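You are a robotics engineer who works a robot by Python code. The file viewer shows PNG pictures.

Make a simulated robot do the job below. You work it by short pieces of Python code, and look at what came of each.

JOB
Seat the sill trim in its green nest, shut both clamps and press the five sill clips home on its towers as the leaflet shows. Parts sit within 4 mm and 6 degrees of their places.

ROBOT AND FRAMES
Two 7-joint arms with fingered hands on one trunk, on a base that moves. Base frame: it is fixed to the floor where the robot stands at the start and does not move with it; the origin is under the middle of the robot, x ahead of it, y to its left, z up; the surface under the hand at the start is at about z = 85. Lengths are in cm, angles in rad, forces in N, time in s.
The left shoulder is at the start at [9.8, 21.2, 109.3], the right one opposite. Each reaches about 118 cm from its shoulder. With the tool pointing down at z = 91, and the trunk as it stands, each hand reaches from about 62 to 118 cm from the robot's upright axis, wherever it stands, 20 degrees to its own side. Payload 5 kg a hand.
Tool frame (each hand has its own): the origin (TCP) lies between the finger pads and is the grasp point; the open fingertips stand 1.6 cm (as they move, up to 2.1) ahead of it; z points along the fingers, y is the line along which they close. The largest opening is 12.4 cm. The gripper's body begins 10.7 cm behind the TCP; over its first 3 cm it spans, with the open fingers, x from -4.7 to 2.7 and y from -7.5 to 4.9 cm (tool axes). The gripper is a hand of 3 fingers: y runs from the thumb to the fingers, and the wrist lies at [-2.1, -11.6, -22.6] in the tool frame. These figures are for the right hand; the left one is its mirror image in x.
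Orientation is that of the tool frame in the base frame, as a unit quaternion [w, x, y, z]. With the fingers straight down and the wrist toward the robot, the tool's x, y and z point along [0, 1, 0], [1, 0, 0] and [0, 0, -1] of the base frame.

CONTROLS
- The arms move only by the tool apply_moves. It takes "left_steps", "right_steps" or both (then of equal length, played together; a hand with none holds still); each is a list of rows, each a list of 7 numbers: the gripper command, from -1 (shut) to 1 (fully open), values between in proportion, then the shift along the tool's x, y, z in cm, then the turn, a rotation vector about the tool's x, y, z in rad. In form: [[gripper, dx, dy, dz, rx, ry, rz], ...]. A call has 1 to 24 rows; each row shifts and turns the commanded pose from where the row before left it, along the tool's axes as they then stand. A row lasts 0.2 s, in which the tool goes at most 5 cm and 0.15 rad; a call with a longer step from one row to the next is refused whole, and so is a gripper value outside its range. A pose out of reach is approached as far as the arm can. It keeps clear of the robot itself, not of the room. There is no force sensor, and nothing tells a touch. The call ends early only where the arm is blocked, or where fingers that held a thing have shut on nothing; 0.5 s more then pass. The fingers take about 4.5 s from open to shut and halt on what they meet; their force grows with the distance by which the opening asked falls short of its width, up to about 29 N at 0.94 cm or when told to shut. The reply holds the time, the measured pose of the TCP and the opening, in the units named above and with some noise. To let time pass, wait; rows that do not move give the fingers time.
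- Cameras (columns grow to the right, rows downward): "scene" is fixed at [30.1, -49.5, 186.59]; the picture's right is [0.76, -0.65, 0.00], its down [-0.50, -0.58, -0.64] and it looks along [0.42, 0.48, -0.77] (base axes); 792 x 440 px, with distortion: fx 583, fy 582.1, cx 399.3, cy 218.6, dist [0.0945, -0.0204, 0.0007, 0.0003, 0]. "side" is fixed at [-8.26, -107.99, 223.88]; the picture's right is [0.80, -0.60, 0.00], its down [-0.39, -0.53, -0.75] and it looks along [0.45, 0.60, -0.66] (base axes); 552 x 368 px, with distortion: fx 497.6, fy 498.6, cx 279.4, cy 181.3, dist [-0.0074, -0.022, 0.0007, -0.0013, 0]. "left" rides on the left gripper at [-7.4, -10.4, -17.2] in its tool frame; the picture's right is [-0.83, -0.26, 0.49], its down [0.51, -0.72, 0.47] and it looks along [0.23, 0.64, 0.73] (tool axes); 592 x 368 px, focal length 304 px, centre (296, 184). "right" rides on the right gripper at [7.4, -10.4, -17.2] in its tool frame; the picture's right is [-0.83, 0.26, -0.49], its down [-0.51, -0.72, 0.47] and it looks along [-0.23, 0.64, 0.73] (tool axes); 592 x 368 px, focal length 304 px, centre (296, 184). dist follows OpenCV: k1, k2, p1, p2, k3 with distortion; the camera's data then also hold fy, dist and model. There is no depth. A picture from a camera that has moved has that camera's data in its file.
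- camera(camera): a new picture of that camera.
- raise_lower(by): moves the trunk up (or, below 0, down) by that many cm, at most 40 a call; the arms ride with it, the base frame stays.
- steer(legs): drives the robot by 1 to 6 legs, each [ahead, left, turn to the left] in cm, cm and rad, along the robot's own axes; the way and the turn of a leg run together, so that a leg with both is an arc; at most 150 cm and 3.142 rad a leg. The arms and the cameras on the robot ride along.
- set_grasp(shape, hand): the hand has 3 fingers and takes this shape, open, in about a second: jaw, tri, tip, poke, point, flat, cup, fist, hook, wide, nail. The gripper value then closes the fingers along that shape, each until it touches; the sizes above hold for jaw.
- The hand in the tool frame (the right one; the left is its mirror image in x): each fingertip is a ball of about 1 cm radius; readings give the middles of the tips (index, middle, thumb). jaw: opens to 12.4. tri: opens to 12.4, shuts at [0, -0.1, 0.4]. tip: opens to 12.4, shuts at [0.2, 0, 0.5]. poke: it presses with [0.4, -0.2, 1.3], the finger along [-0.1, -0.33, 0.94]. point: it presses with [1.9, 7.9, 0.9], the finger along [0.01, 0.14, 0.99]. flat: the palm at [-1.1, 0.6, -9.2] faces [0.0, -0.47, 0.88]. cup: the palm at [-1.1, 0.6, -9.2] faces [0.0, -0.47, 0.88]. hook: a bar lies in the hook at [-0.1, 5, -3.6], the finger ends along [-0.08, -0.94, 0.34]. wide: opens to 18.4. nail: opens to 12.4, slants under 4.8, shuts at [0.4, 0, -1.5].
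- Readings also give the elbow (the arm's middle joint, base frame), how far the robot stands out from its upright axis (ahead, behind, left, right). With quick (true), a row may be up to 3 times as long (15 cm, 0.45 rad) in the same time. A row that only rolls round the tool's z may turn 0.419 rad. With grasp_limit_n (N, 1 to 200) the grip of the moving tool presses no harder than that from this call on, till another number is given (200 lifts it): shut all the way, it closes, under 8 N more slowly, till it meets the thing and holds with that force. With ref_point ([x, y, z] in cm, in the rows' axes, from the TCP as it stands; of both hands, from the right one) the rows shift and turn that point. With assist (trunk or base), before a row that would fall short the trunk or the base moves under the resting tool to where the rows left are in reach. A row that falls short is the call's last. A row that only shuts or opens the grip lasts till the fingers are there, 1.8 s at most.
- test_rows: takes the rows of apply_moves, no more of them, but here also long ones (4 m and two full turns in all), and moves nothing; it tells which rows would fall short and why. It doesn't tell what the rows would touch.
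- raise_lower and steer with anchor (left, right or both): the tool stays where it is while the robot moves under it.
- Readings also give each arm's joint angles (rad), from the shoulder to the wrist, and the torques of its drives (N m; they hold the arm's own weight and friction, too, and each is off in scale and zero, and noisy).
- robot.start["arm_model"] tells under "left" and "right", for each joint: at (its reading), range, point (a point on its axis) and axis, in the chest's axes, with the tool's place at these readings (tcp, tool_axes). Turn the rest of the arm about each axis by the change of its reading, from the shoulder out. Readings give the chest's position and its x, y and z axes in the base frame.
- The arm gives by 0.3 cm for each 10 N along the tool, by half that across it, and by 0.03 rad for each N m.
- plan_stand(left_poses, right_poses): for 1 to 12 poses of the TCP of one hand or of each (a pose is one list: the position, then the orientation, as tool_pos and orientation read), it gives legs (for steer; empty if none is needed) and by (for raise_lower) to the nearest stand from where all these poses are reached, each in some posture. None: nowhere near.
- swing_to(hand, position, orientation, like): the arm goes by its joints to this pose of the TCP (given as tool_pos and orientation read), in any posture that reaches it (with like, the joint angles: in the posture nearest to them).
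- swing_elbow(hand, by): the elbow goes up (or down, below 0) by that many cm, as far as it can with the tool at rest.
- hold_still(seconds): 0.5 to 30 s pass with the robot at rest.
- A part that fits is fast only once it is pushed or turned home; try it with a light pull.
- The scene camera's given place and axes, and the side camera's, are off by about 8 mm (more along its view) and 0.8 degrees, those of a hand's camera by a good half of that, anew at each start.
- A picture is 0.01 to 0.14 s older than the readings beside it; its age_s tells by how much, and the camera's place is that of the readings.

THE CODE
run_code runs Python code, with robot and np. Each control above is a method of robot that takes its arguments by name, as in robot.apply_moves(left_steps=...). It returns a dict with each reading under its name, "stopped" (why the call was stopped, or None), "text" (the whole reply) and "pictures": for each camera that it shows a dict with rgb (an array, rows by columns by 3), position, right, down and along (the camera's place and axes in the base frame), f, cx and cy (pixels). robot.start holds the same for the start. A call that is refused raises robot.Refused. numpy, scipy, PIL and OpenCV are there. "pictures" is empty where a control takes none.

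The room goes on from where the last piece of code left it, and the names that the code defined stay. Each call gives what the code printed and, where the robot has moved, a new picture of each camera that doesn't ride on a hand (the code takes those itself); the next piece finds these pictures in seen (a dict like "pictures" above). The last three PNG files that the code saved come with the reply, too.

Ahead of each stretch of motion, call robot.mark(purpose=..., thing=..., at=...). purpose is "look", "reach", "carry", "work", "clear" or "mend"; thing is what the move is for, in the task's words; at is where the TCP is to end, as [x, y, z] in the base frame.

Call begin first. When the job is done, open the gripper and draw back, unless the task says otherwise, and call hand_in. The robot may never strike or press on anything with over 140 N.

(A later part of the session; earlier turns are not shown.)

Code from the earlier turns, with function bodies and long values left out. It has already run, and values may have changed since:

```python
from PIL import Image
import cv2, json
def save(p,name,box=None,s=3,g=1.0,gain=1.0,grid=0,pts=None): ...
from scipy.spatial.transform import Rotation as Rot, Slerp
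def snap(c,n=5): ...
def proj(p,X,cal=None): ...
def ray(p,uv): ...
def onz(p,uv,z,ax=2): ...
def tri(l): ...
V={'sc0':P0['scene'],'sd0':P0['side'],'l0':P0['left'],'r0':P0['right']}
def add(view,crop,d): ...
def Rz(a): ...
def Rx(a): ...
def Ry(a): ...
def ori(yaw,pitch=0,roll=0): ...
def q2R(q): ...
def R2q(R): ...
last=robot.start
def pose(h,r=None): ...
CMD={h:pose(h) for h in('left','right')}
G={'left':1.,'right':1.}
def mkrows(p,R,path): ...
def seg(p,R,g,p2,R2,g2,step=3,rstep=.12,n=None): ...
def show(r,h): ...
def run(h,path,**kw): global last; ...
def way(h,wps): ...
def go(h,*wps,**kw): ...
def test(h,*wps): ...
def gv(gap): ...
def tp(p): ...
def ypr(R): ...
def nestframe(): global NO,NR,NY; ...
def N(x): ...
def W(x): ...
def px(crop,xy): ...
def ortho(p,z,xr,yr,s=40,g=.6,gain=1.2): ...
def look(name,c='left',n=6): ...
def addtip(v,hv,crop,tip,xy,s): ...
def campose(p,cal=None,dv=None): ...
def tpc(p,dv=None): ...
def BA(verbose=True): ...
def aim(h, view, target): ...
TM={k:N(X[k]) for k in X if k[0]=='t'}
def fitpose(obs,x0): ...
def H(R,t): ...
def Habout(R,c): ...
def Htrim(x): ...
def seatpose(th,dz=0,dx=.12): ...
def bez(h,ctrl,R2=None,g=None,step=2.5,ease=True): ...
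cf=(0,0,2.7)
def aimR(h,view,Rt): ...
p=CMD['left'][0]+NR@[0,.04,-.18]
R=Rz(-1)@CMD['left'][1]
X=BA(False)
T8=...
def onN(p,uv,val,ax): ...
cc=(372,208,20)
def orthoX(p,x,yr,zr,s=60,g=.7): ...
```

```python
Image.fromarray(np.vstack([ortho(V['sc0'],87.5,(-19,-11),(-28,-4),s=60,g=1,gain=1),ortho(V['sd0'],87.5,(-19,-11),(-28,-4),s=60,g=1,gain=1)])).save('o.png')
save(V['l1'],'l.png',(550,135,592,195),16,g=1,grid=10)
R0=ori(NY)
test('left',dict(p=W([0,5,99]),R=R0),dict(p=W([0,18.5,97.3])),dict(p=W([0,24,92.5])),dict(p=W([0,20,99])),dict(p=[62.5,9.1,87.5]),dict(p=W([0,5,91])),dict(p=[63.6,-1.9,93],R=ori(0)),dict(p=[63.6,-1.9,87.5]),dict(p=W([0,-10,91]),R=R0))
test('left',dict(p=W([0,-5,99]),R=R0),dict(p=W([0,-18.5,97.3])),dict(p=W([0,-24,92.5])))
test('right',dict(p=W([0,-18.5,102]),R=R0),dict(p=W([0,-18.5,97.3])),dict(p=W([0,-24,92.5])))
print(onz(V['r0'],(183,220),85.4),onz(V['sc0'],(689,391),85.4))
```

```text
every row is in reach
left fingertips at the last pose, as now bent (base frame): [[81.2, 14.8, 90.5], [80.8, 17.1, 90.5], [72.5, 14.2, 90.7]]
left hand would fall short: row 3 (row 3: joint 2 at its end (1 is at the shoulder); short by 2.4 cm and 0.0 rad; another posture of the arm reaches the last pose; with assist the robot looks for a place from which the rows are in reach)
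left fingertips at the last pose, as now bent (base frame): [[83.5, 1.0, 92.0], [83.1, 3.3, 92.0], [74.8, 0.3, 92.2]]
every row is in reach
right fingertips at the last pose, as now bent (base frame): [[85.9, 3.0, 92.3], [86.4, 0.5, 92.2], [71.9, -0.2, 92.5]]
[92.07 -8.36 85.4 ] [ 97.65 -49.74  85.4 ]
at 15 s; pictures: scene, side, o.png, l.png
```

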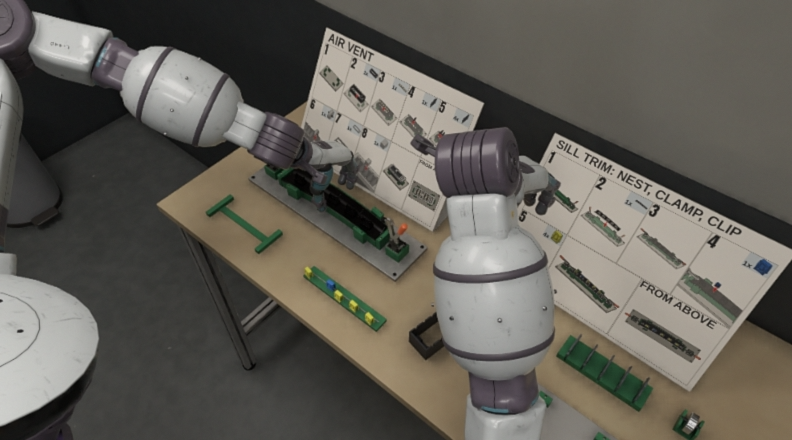

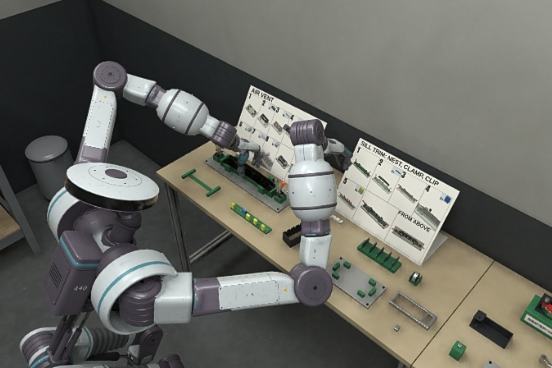

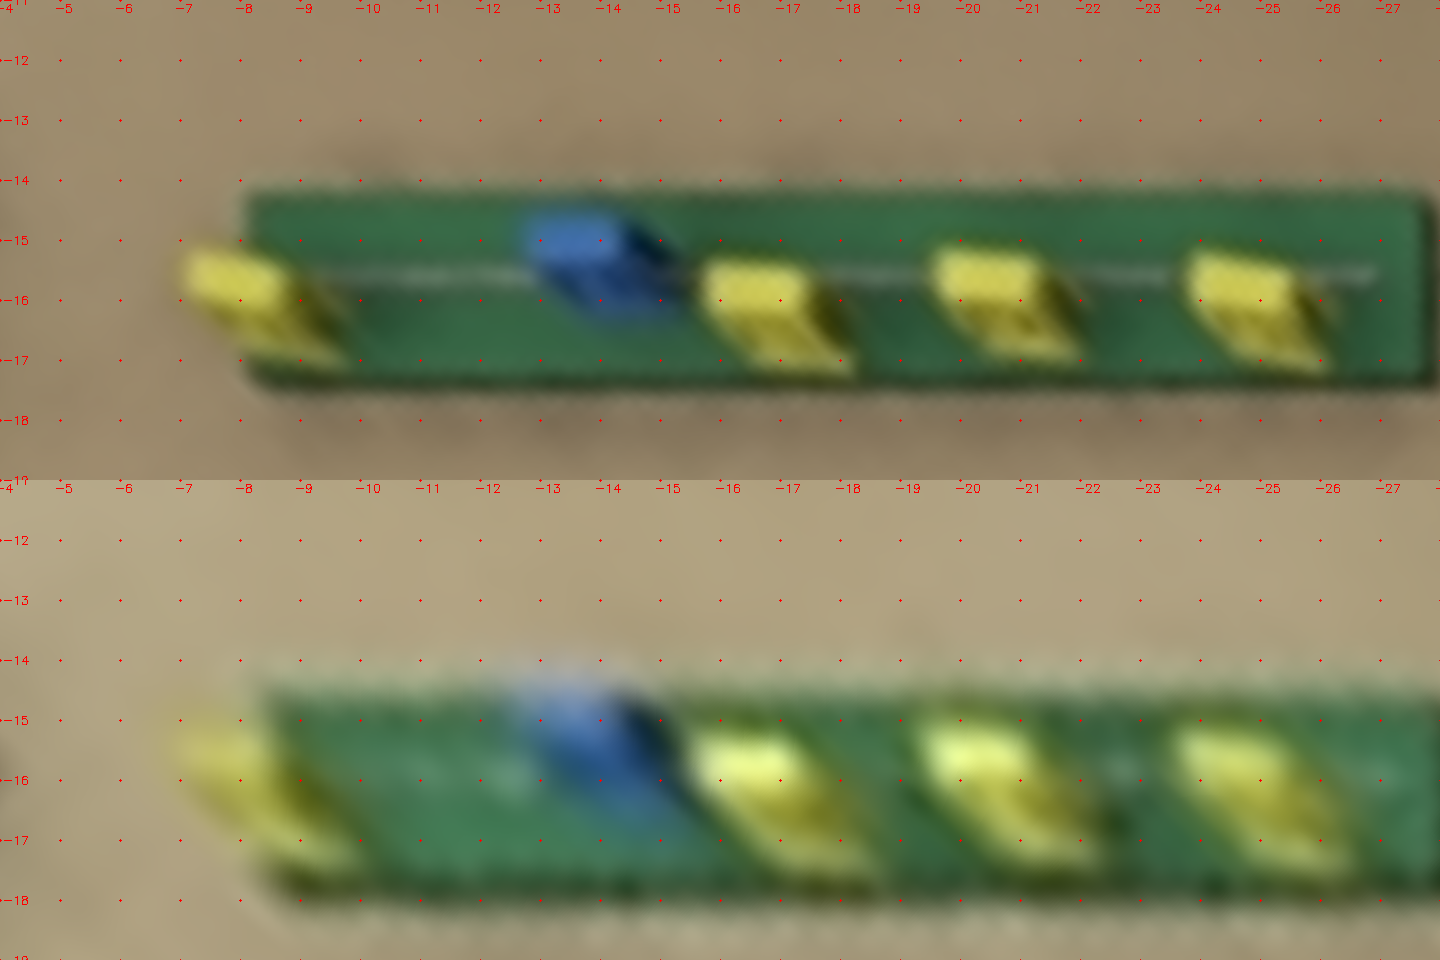

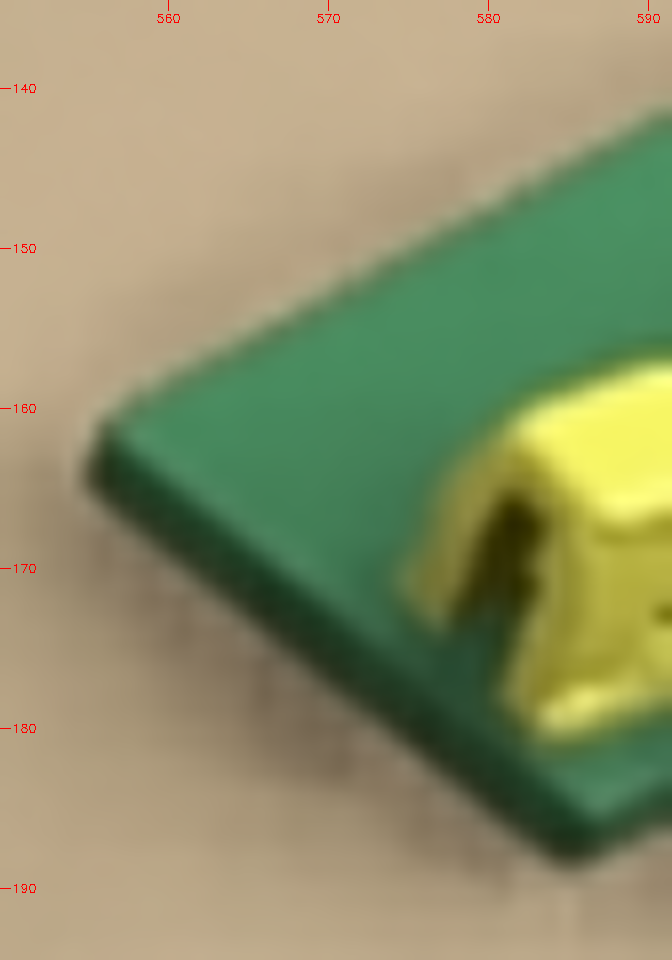

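```python
def resamp(path,h,n):
    P=[CMD[h][0]]+[p[0] for p in path]; Rr=Rot.from_matrix([CMD[h][1]]+[p[1] for p in path]); t=np.linspace(0,1,len(P)); sl=Slerp(t,Rr)
    return [(np.array([np.interp(u,t,np.array(P)[:,k]) for k in range(3)]),sl(u).as_matrix(),path[min(len(path)-1,int(u*len(path)-1e-6))][2]) for u in np.arange(1,n+1)/n]
def run2(pl,pr,**kw):
    global last
    n=max(len(pl),len(pr))
    if len(pl)!=n: pl=resamp(pl,'left',n)
    if len(pr)!=n: pr=resamp(pr,'right',n)
    r=robot.apply_moves(left_steps=mkrows(*CMD['left'],pl),right_steps=mkrows(*CMD['right'],pr),**kw); last=r
    for h,path in(('left',pl),('right',pr)):
        CMD[h]=(np.array(path[-1][0],float),path[-1][1]); G[h]=path[-1][2]; show(r,h)
        if r['stopped']: CMD[h]=pose(h,r)
    if r['stopped']: print(r['text'])
    return r
R0=ori(NY)
robot.mark(purpose='clear',thing='sill trim',at=W([1.2,1,94]).tolist())
r=go('left',dict(p=CMD['left'][0]+[0,0,1.6],n=1),dict(p=W([1.1,1.0,94]),n=1))
robot.mark(purpose='reach',thing='both clamps',at=W([0,19,97.5]).tolist())
pl=bez('left',[W([1,3,99.5]),W([.5,12,100.5]),W([.3,18.6,100.3])],R0,step=3.2)
pr=bez('right',[W([0,-24,110]),W([.3,-18.6,105]),W([.3,-18.6,100.3])],R0,step=3.2)
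r=run2(pl,pr)
last=robot.set_grasp(shape='poke',hand='left'); show(last,'left')
last=robot.set_grasp(shape='poke',hand='right'); show(last,'right')
look('l9');look('r9','right');look('sc9','scene')
save(V['l9'],'l.png',s=2.7,g=0.65,grid=20,pts=[proj(V['l9'],X[k]) for k in X if k[0] not in 'tr'])
save(V['r9'],'r.png',s=2.7,g=0.65,grid=20,pts=[proj(V['r9'],X[k]) for k in X if k[0] not in 'tr'])
```

```text
t 15.8 stopped None left [76.2  25.97 94.08] err [0.23 0.14 0.08] rot err [ 0.06 -0.12  0.16] gap 6.66 
 tips [[-0.78, 4.25, 0.49], [1.6, 4.3, 0.48], [0.01, -4.39, 0.35]] 
 q [-0.106, 2.342, 0.658, 2.0, 1.325, -0.96, 1.431] tau [33.42, 16.55, 17.01, -6.93, -0.71, 0.41, 0.11] elbow [35.44, 53.81, 133.83] chest [8.19, 0.01, 110.34]
t 18.2 stopped None left [ 72.39  43.09 100.3 ] err [0.07 0.03 0.  ] rot err [ 0.09 -0.07  0.28] gap 6.66 
 tips [[-0.78, 4.25, 0.49], [1.6, 4.3, 0.48], [0.01, -4.39, 0.35]] 
 q [0.143, 1.97, 0.559, 1.965, 1.412, -1.028, 0.911] tau [24.77, 29.21, 18.53, -4.94, -0.73, 0.9, 0.13] elbow [21.9, 64.43, 125.69] chest [8.14, -0.0, 110.36]
t 18.2 stopped None right [ 78.63   6.38 100.38] err [0.25 0.02 0.08] rot err [-0.07 -0.09 -0.04] gap 12.36 
 tips [[0.91, 7.03, 0.35], [-1.61, 7.19, 0.5], [0.08, -7.21, 0.12]] 
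 q [2.079, 0.389, -1.126, 1.772, 0.939, -1.686, 1.026] tau [38.91, 2.36, 18.15, 1.48, -0.92, 1.34, -0.18] elbow [55.39, -36.41, 105.29] chest [8.14, -0.0, 110.36]
t 19.8 stopped None left [ 72.37  43.1  100.31] err [0.05 0.04 0.01] rot err [ 0.1  -0.24  0.19] gap 0.0 
 tips [[-0.3, 0.84, 0.62], [1.25, -0.41, -5.29], [-1.6, 0.05, -4.46]] 
 q [0.143, 1.97, 0.559, 1.965, 1.41, -1.028, 0.913] tau [24.0, 30.46, 18.46, -5.55, -0.56, 0.93, 0.12] elbow [21.9, 64.43, 125.69] chest [8.13, 0.02, 110.36]
t 21.4 stopped None right [ 78.61   6.38 100.4 ] err [0.23 0.02 0.1 ] rot err [-0.07 -0.09 -0.04] gap 0.0 
 tips [[0.34, 0.69, 0.57], [-1.32, -0.31, -5.45], [1.64, -0.14, -4.42]] 
 q [2.079, 0.389, -1.126, 1.773, 0.941, -1.686, 1.026] tau [40.26, 1.89, 18.14, 1.88, -0.67, 1.18, 0.17] elbow [55.2, -36.33, 105.34] chest [8.13, 0.02, 110.36]
l9 tcp [ 72.47  43.1  100.12] N [  0.45  18.62 100.12] ypr [ 9.68 -0.15  0.08] | err [ 0.15  0.04 -0.18] [ 0.3  -0.15  0.08]
r9 tcp [ 78.58   6.21 100.44] N [  0.47 -18.78 100.44] ypr [ 9.31 -0.19 -0.1 ] | err [ 0.2  -0.15  0.14] [-0.07 -0.19 -0.1 ]
at 21 s; pictures: scene, side, l.png, r.png
```

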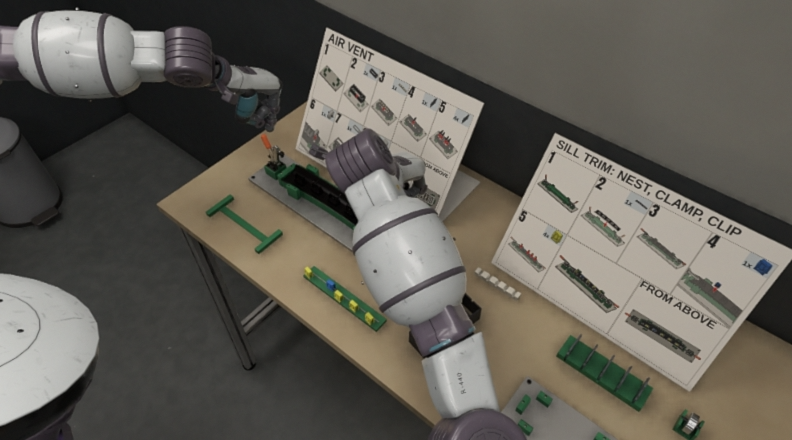

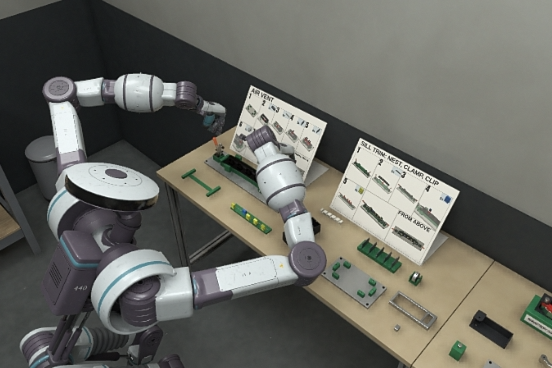

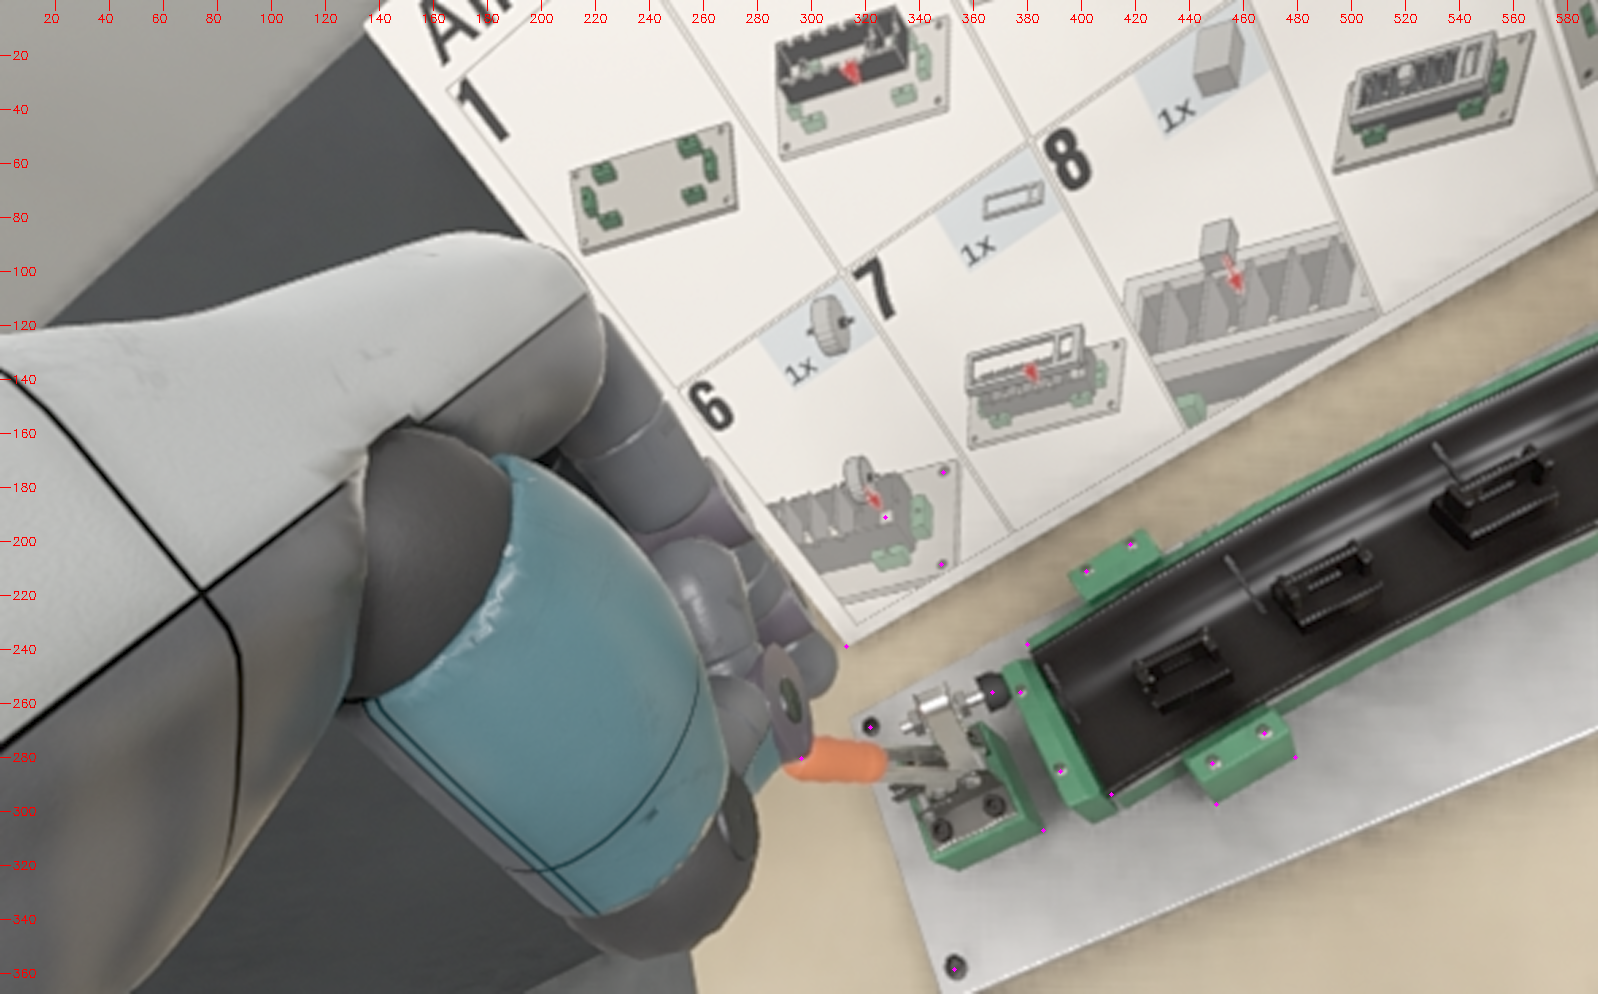

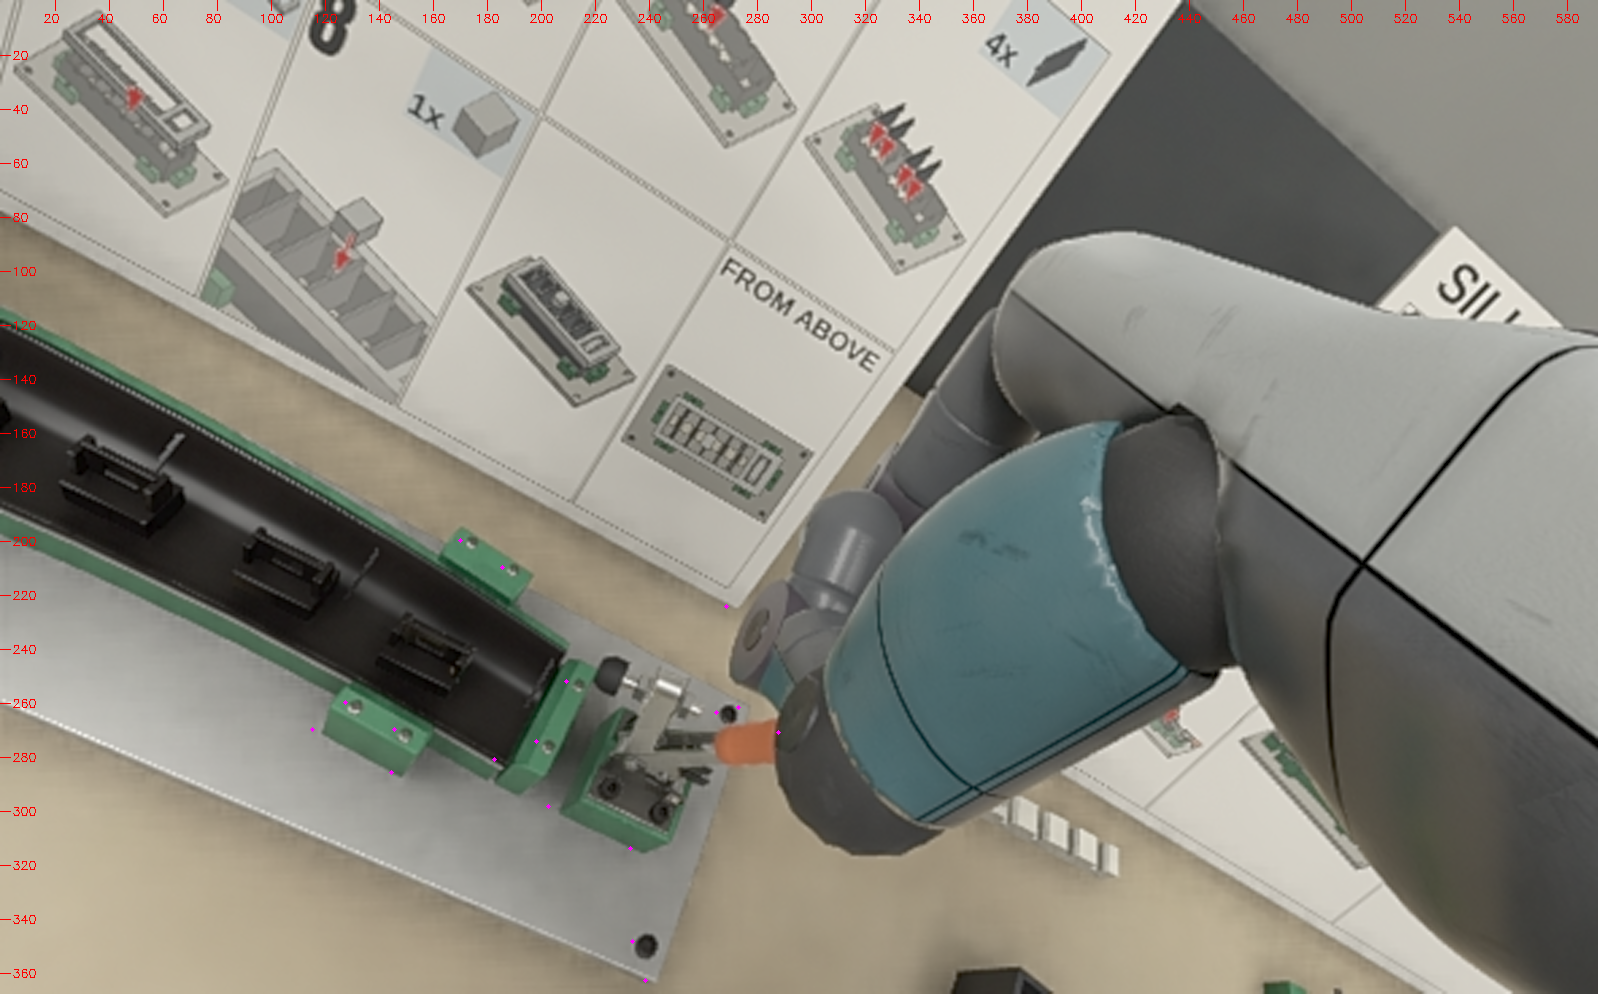

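```python
add('l9',cf,dict(A=(955,966),B=(870,725),e1=(1061,769),e2=(1021,691),g1a=(1213,762),g1c=(1265,731),g4a=(1087,570),g4c=(1131,544),lf1=(944,470),lf2=(942,564),padL=(992,692)))
add('r9',cf,dict(C=(646,945),D=(728,714),e3=(549,746),e4=(579,684),g2a=(355,705),g2c=(406,734),g3a=(471,542),g3c=(514,569),lfR=(737,609),g2b=(403,777),g2d=(321,734),bRl=(559,809),bRn=(646,853)))
X=BA(False); nestframe(); HN=H(NR,NO)
print(N(X['hL']),N(X['hR']))
TIP={'left':np.array([-.33,.77,.6]),'right':np.array([.33,.75,.58])}
def ball(h,phi,s,off=2.0):
    a=np.radians(phi); sg=1 if h=='left' else -1
    return W([0,sg*(18.6+s*np.cos(a)-off*np.sin(a)),90.4+s*np.sin(a)+off*np.cos(a)])
OFF={'left':CMD['left'][0]-tpc(V['l9'])[0],'right':CMD['right'][0]-tpc(V['r9'])[0]}; print(OFF)
OFF['left'][2]*=.5;OFF['right'][2]*=.5
def cp(h,phi,s,off=2.0): return (ball(h,phi,s,off)-R0@TIP[h]+OFF[h],R0,G[h])
arc=[(69,7.4,2.65),(69,6.2,2.15),(62,5.95,2),(53,5.7,2),(44,5.55,2),(35,5.5,2),(27,5.5,2),(20,5.5,2),(14,5.5,2)]
print([N(cp('left',*a)[0]) for a in arc])
robot.mark(purpose='work',thing='both clamps',at=cp('left',0,5.5)[0].tolist())
r=run2([cp('left',*a) for a in arc],[cp('right',*a) for a in arc])
look('l10');look('r10','right');look('sc10','scene');look('sd10','side')
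save(V['l10'],'l.png',s=2.7,g=0.65,grid=20)
save(V['r10'],'r.png',s=2.7,g=0.65,grid=20)
Image.fromarray(np.hstack([orthoX(V['sc10'],0,(10,28),(85,99),45),orthoX(V['sd10'],0,(10,28),(85,99),45)])).save('o.png')
```

```text
cost 159.8775185390004
scene [0.09 0.07 0.44] [-0.06  0.08  0.13] sd [0.32 0.29 0.26] [0.14 0.15 0.09]
side [ 0.33  0.02 -0.98] [-0.43  0.11  0.26] sd [0.53 0.52 0.58] [0.15 0.15 0.16]
left [-0.03 -0.05  0.44] [0.03 0.11 0.25] sd [0.06 0.06 0.13] [0.12 0.1  0.08]
right [-0.32  0.3  -0.35] [ 0.03  0.4  -0.19] sd [0.15 0.13 0.14] [0.17 0.18 0.15]
l0 [ 0.06  0.02 -0.02] [0.07 0.06 0.1 ]
r0 [ 0.03 -0.15  0.04] [-0.13 -0.03 -0.01]
l1 [ 0.19 -0.04 -0.05] [ 0.03 -0.04 -0.11]
l2 [-0.02 -0.05 -0.21] [-0.13 -0.06  0.04]
l3 [-0.05 -0.03  0.  ] [-0.04  0.04 -0.11]
l5 [-0.01 -0.04  0.02] [0.03 0.01 0.  ]
l6 [0.05 0.05 0.07] [-0.1  -0.07 -0.04]
l7 [-0.04  0.06  0.02] [ 0.03 -0.06  0.01]
l8 [-0.13  0.05  0.08] [ 0.11  0.06 -0.02]
l9 [-0.02  0.01 -0.  ] [0.03 0.09 0.06]
r9 [-0.02  0.08 -0.03] [ 0.05 -0.   -0.  ]
pC [73.32  1.46 86.16] [0.09 0.09 0.1 ] {'sc0': 1.0, 'sd0': 0.9, 'r0': 0.4}
g2b [74.08 12.95 86.18] [0.08 0.08 0.1 ] {'sc0': 0.5, 'l0': 1.2, 'l1': 0.4, 'l2': 0.5, 'l5': 0.7, 'l6': 0.0, 'l7': 0.3, 'l8': 0.2, 'r9': 0.5}
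l1 l1 [-1.31 -2.1 ]; l1 l1 [-0.1  -0.21]; l2 l2 [-0.1  -1.39]; l2 l2 [-0.45  0.57]; sc2 l2 [0.36 0.01]; sc2 l2 [ 0.37 -0.02]; sc2 l2 [-0.69  1.07]; sc0 r0 [-0.8  0.1]; sc0 r0 [ 0.2  -0.03]; sc0 l0 [-0.04 -0.37]; sc0 l0 [-0.25  0.2 ]; sc8 l8 [0.06 0.38]; sc8 l8 [-0.4   0.29]; l8 l8 [ 0.23 -0.43]; l8 l8 [-0.01  0.62]; nest [75.06 24.65  0.  ] 9.454922001955202
[-0.08 20.36 96.5 ] [  0.04 -20.45  96.5 ]
{'left': array([-0.13, -0.06,  0.18]), 'right': array([-0.18,  0.07, -0.1 ])}
[array([-0.9 , 19.07, 98.95]), array([-0.9 , 19.11, 97.65]), array([-0.9 , 19.92, 97.28]), array([-0.9 , 20.73, 96.85]), array([-0.9 , 21.5 , 96.39]), array([-0.9 , 22.25, 95.89]), array([-0.9 , 22.89, 95.37]), array([-0.9 , 23.38, 94.85]), array([-0.9 , 23.75, 94.36])]
t 24.5 stopped None left [70.29 47.92 94.33] err [ 0.02 -0.01 -0.03] rot err [ 0.09 -0.07  0.28] gap 0.0 
 tips [[-0.48, -0.01, 0.42], [1.33, -0.36, -5.66], [-0.76, -0.36, -5.04]] 
 q [0.164, 1.824, 0.476, 1.99, 1.306, -1.011, 0.85] tau [22.24, 32.13, 19.37, -3.62, -1.06, 1.32, 0.01] elbow [18.31, 67.0, 120.03] chest [8.06, -0.05, 110.37]
t 24.5 stopped None right [78.1   1.04 94.48] err [ 0.05 -0.09  0.28] rot err [-0.16 -0.01 -0.04] gap 0.0 
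 tips [[0.53, 0.11, 0.45], [-1.35, -0.43, -5.72], [0.93, -0.39, -5.08]] 
 q [1.991, 0.515, -1.15, 1.866, 0.909, -1.611, 1.018] tau [37.94, 5.05, 19.09, 1.25, -1.21, 1.53, -0.12] elbow [52.28, -41.99, 101.95] chest [8.06, -0.05, 110.37]
l10 tcp [70.1  47.95 94.24] N [-1.07 23.8  94.24] ypr [ 9.67 -0.14  0.08] | err [-0.18  0.03 -0.13] [ 0.29 -0.14  0.08]
r10 tcp [78.04  1.08 94.45] N [ -0.93 -23.73  94.45] ypr [ 9.28 -0.05 -0.07] | err [-0.01 -0.05  0.25] [-0.1  -0.05 -0.07]
at 24 s; pictures: scene, side, l.png, r.png, o.png
```

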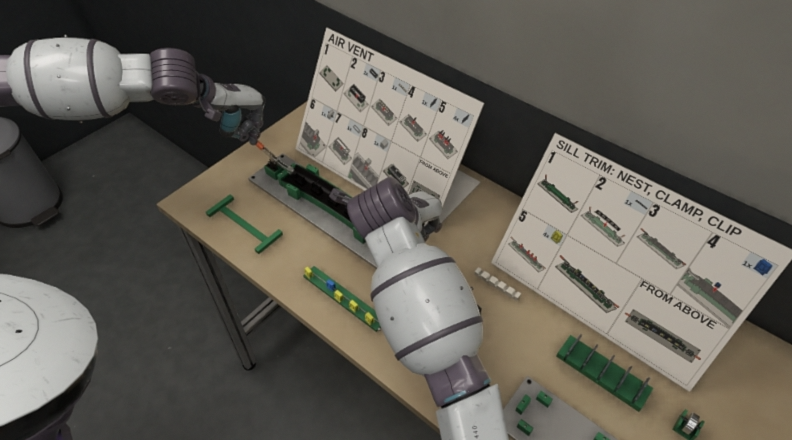

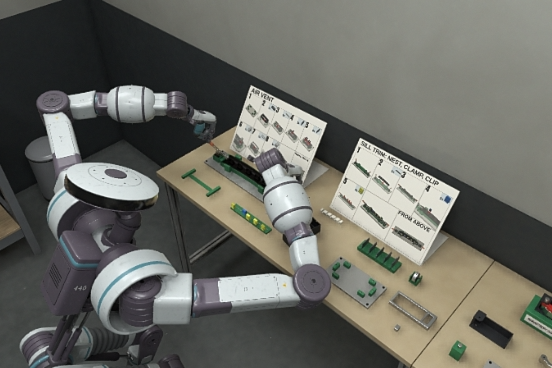

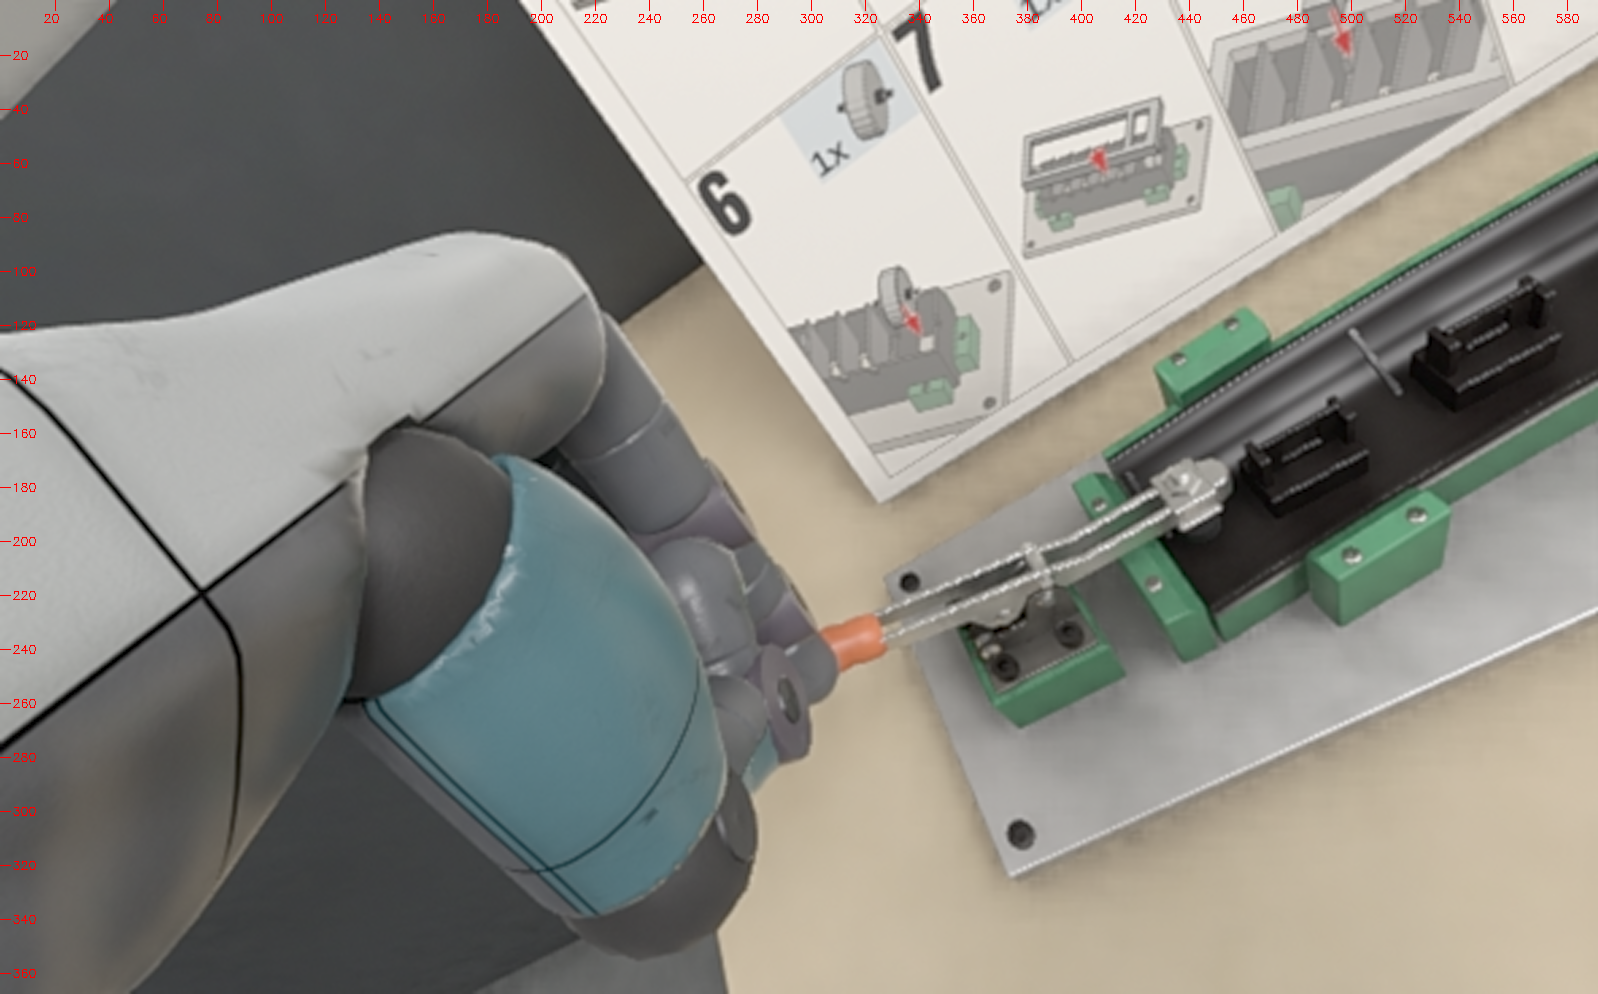

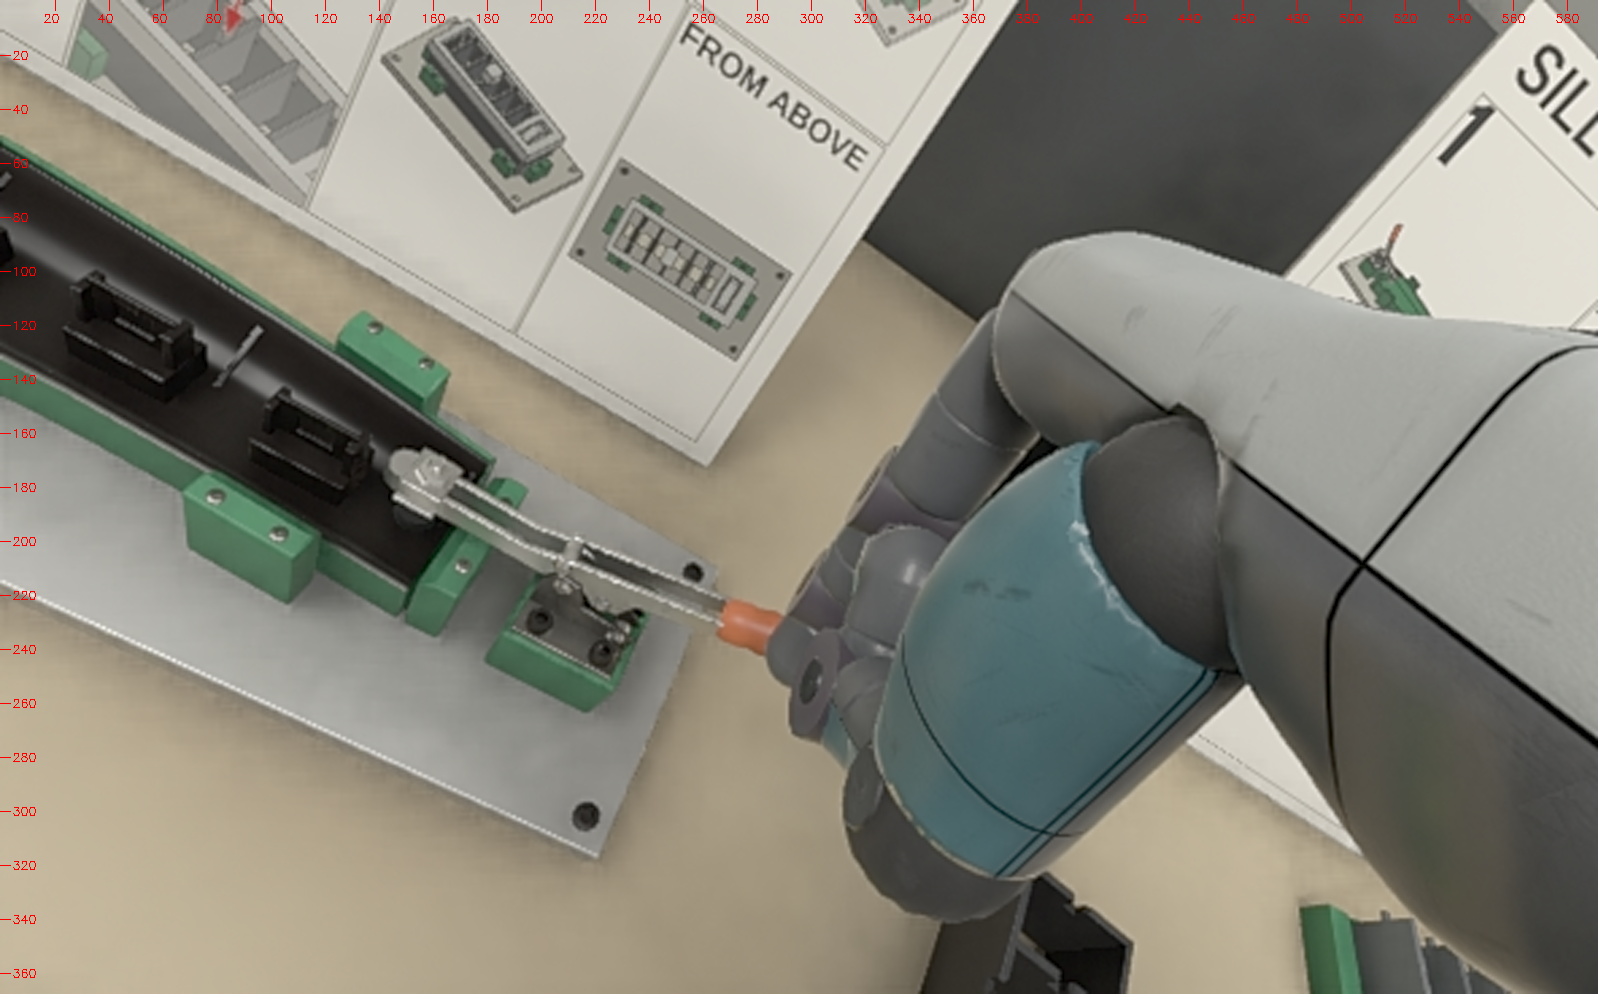

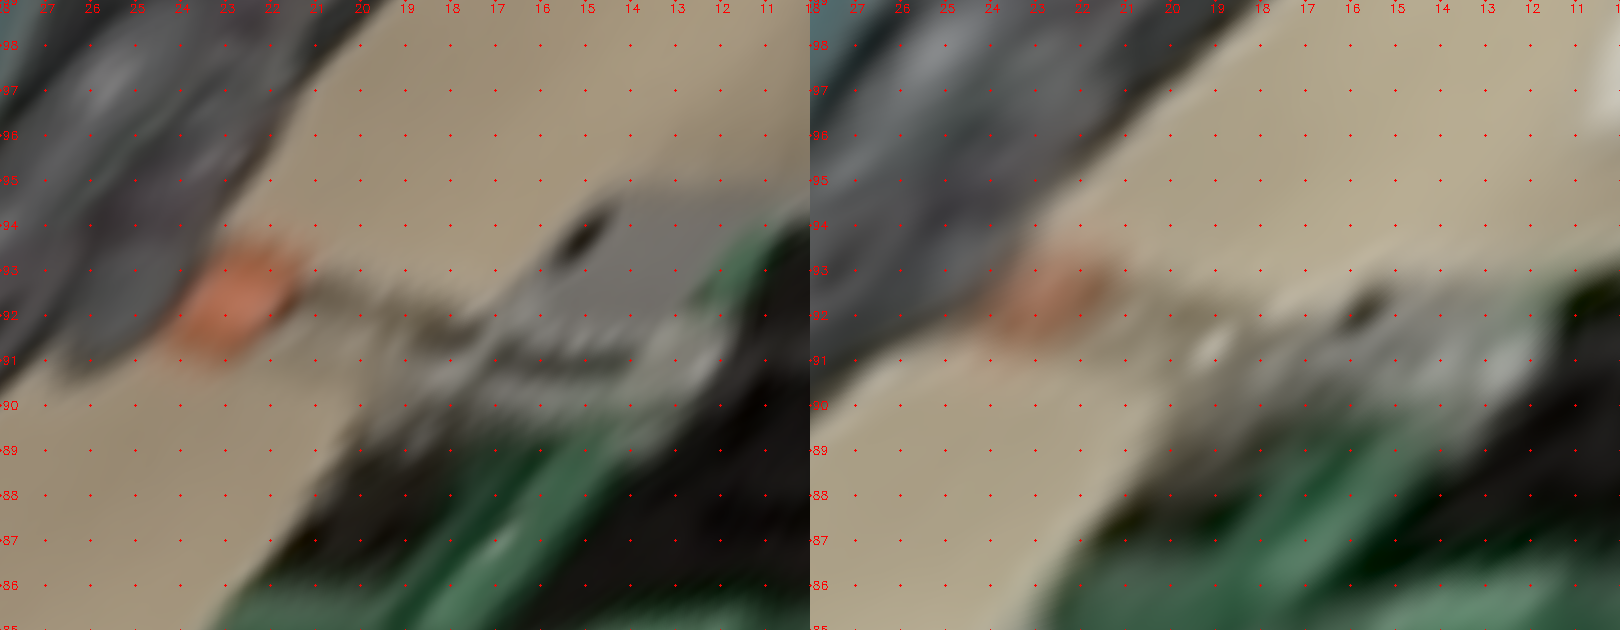

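```python
TIP={'left':np.array([-.48,0.02,.43]),'right':np.array([.5,.08,.45])}
OFF['left']+=NR@[.1,0,0]
def jac(h,rd):
    m=robot.start['arm_model'][h]; q=np.array(rd[h+'_joint angles'])-m['at']; Hc=np.eye(4); P=[];A=[]
    for i in range(7):
        p=np.array(m['point'][i]);a=np.array(m['axis'][i]); P.append((Hc@np.r_[p,1])[:3]);A.append(Hc[:3,:3]@a)
        Hc=Hc@Habout(Rot.from_rotvec(a*q[i]).as_matrix(),p)
    t=(Hc@np.r_[m['tcp'],1])[:3]; C=np.array(rd['chest axes']).T
    return C@np.array([np.cross(A[i],t-P[i]) for i in range(7)]).T
def force(h,rd,ref):
    J=jac(h,rd); d=np.array(rd[h+'_joint torques'])-np.array(ref[h+'_joint torques']); w=1/np.array([2,2,1.2,.8,.25,.2,.1])
    return -np.linalg.lstsq(J.T*w[:,None],d*w,rcond=None)[0]@NR
ref=last
arc=[(14,5.5,2),(10,5.5,2),(6,5.5,2),(3,5.5,2)]
r=run2([cp('left',*a) for a in arc],[cp('right',*a) for a in arc])
print(force('left',r,ref),force('right',r,ref))
look('l11');look('r11','right');look('sc11','scene')
save(V['l11'],'l.png',(220,100,592,368),s=4,g=0.65,grid=20)
save(V['r11'],'r.png',(0,100,372,368),s=4,g=0.65,grid=20)
Image.fromarray(np.vstack([np.hstack([orthoX(V[a],0,(10,28),(86,96),45),orthoX(V[b],0,(-28,-10),(86,96),45)]) for a,b in(('l10','r10'),('l11','r11'),('sc11','sc11'))])).save('o.png')
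```

```text
t 25.8 stopped None left [71.24 48.73 93.46] err [ 0.24 -0.01  0.25] rot err [ 0.03 -0.32  0.28] gap 0.0 
 tips [[-0.4, 0.27, 0.47], [1.33, -0.36, -5.66], [-0.76, -0.36, -5.04]] 
 q [0.136, 1.834, 0.473, 1.962, 1.302, -0.972, 0.843] tau [18.18, 31.09, 16.1, -2.51, -0.49, 0.15, -0.14] elbow [19.41, 66.69, 120.09] chest [8.07, -0.05, 110.38]
t 25.8 stopped None right [79.    0.52 93.63] err [ 0.17 -0.03  0.55] rot err [ 0.1  -0.24 -0.04] gap 0.0 
 tips [[0.38, 0.44, 0.46], [-1.35, -0.43, -5.72], [0.93, -0.39, -5.08]] 
 q [1.977, 0.524, -1.15, 1.854, 0.895, -1.588, 1.004] tau [34.41, 7.1, 14.41, 1.77, -0.17, 0.4, -0.32] elbow [52.12, -42.19, 101.39] chest [8.07, -0.05, 110.38]
[ 0.04 -0.01  0.05] [0.04 0.01 0.06]
l11 tcp [71.23 48.82 93.39] N [ 0.19 24.47 93.39] ypr [ 9.65 -0.34  0.07] | err [0.23 0.08 0.19] [ 0.28 -0.34  0.07]
r11 tcp [78.85  0.53 93.58] N [ -0.23 -24.41  93.58] ypr [ 9.28 -0.41  0.03] | err [ 0.02 -0.01  0.5 ] [-0.09 -0.41  0.03]
at 26 s; pictures: scene, side, l.png, r.png, o.png
```

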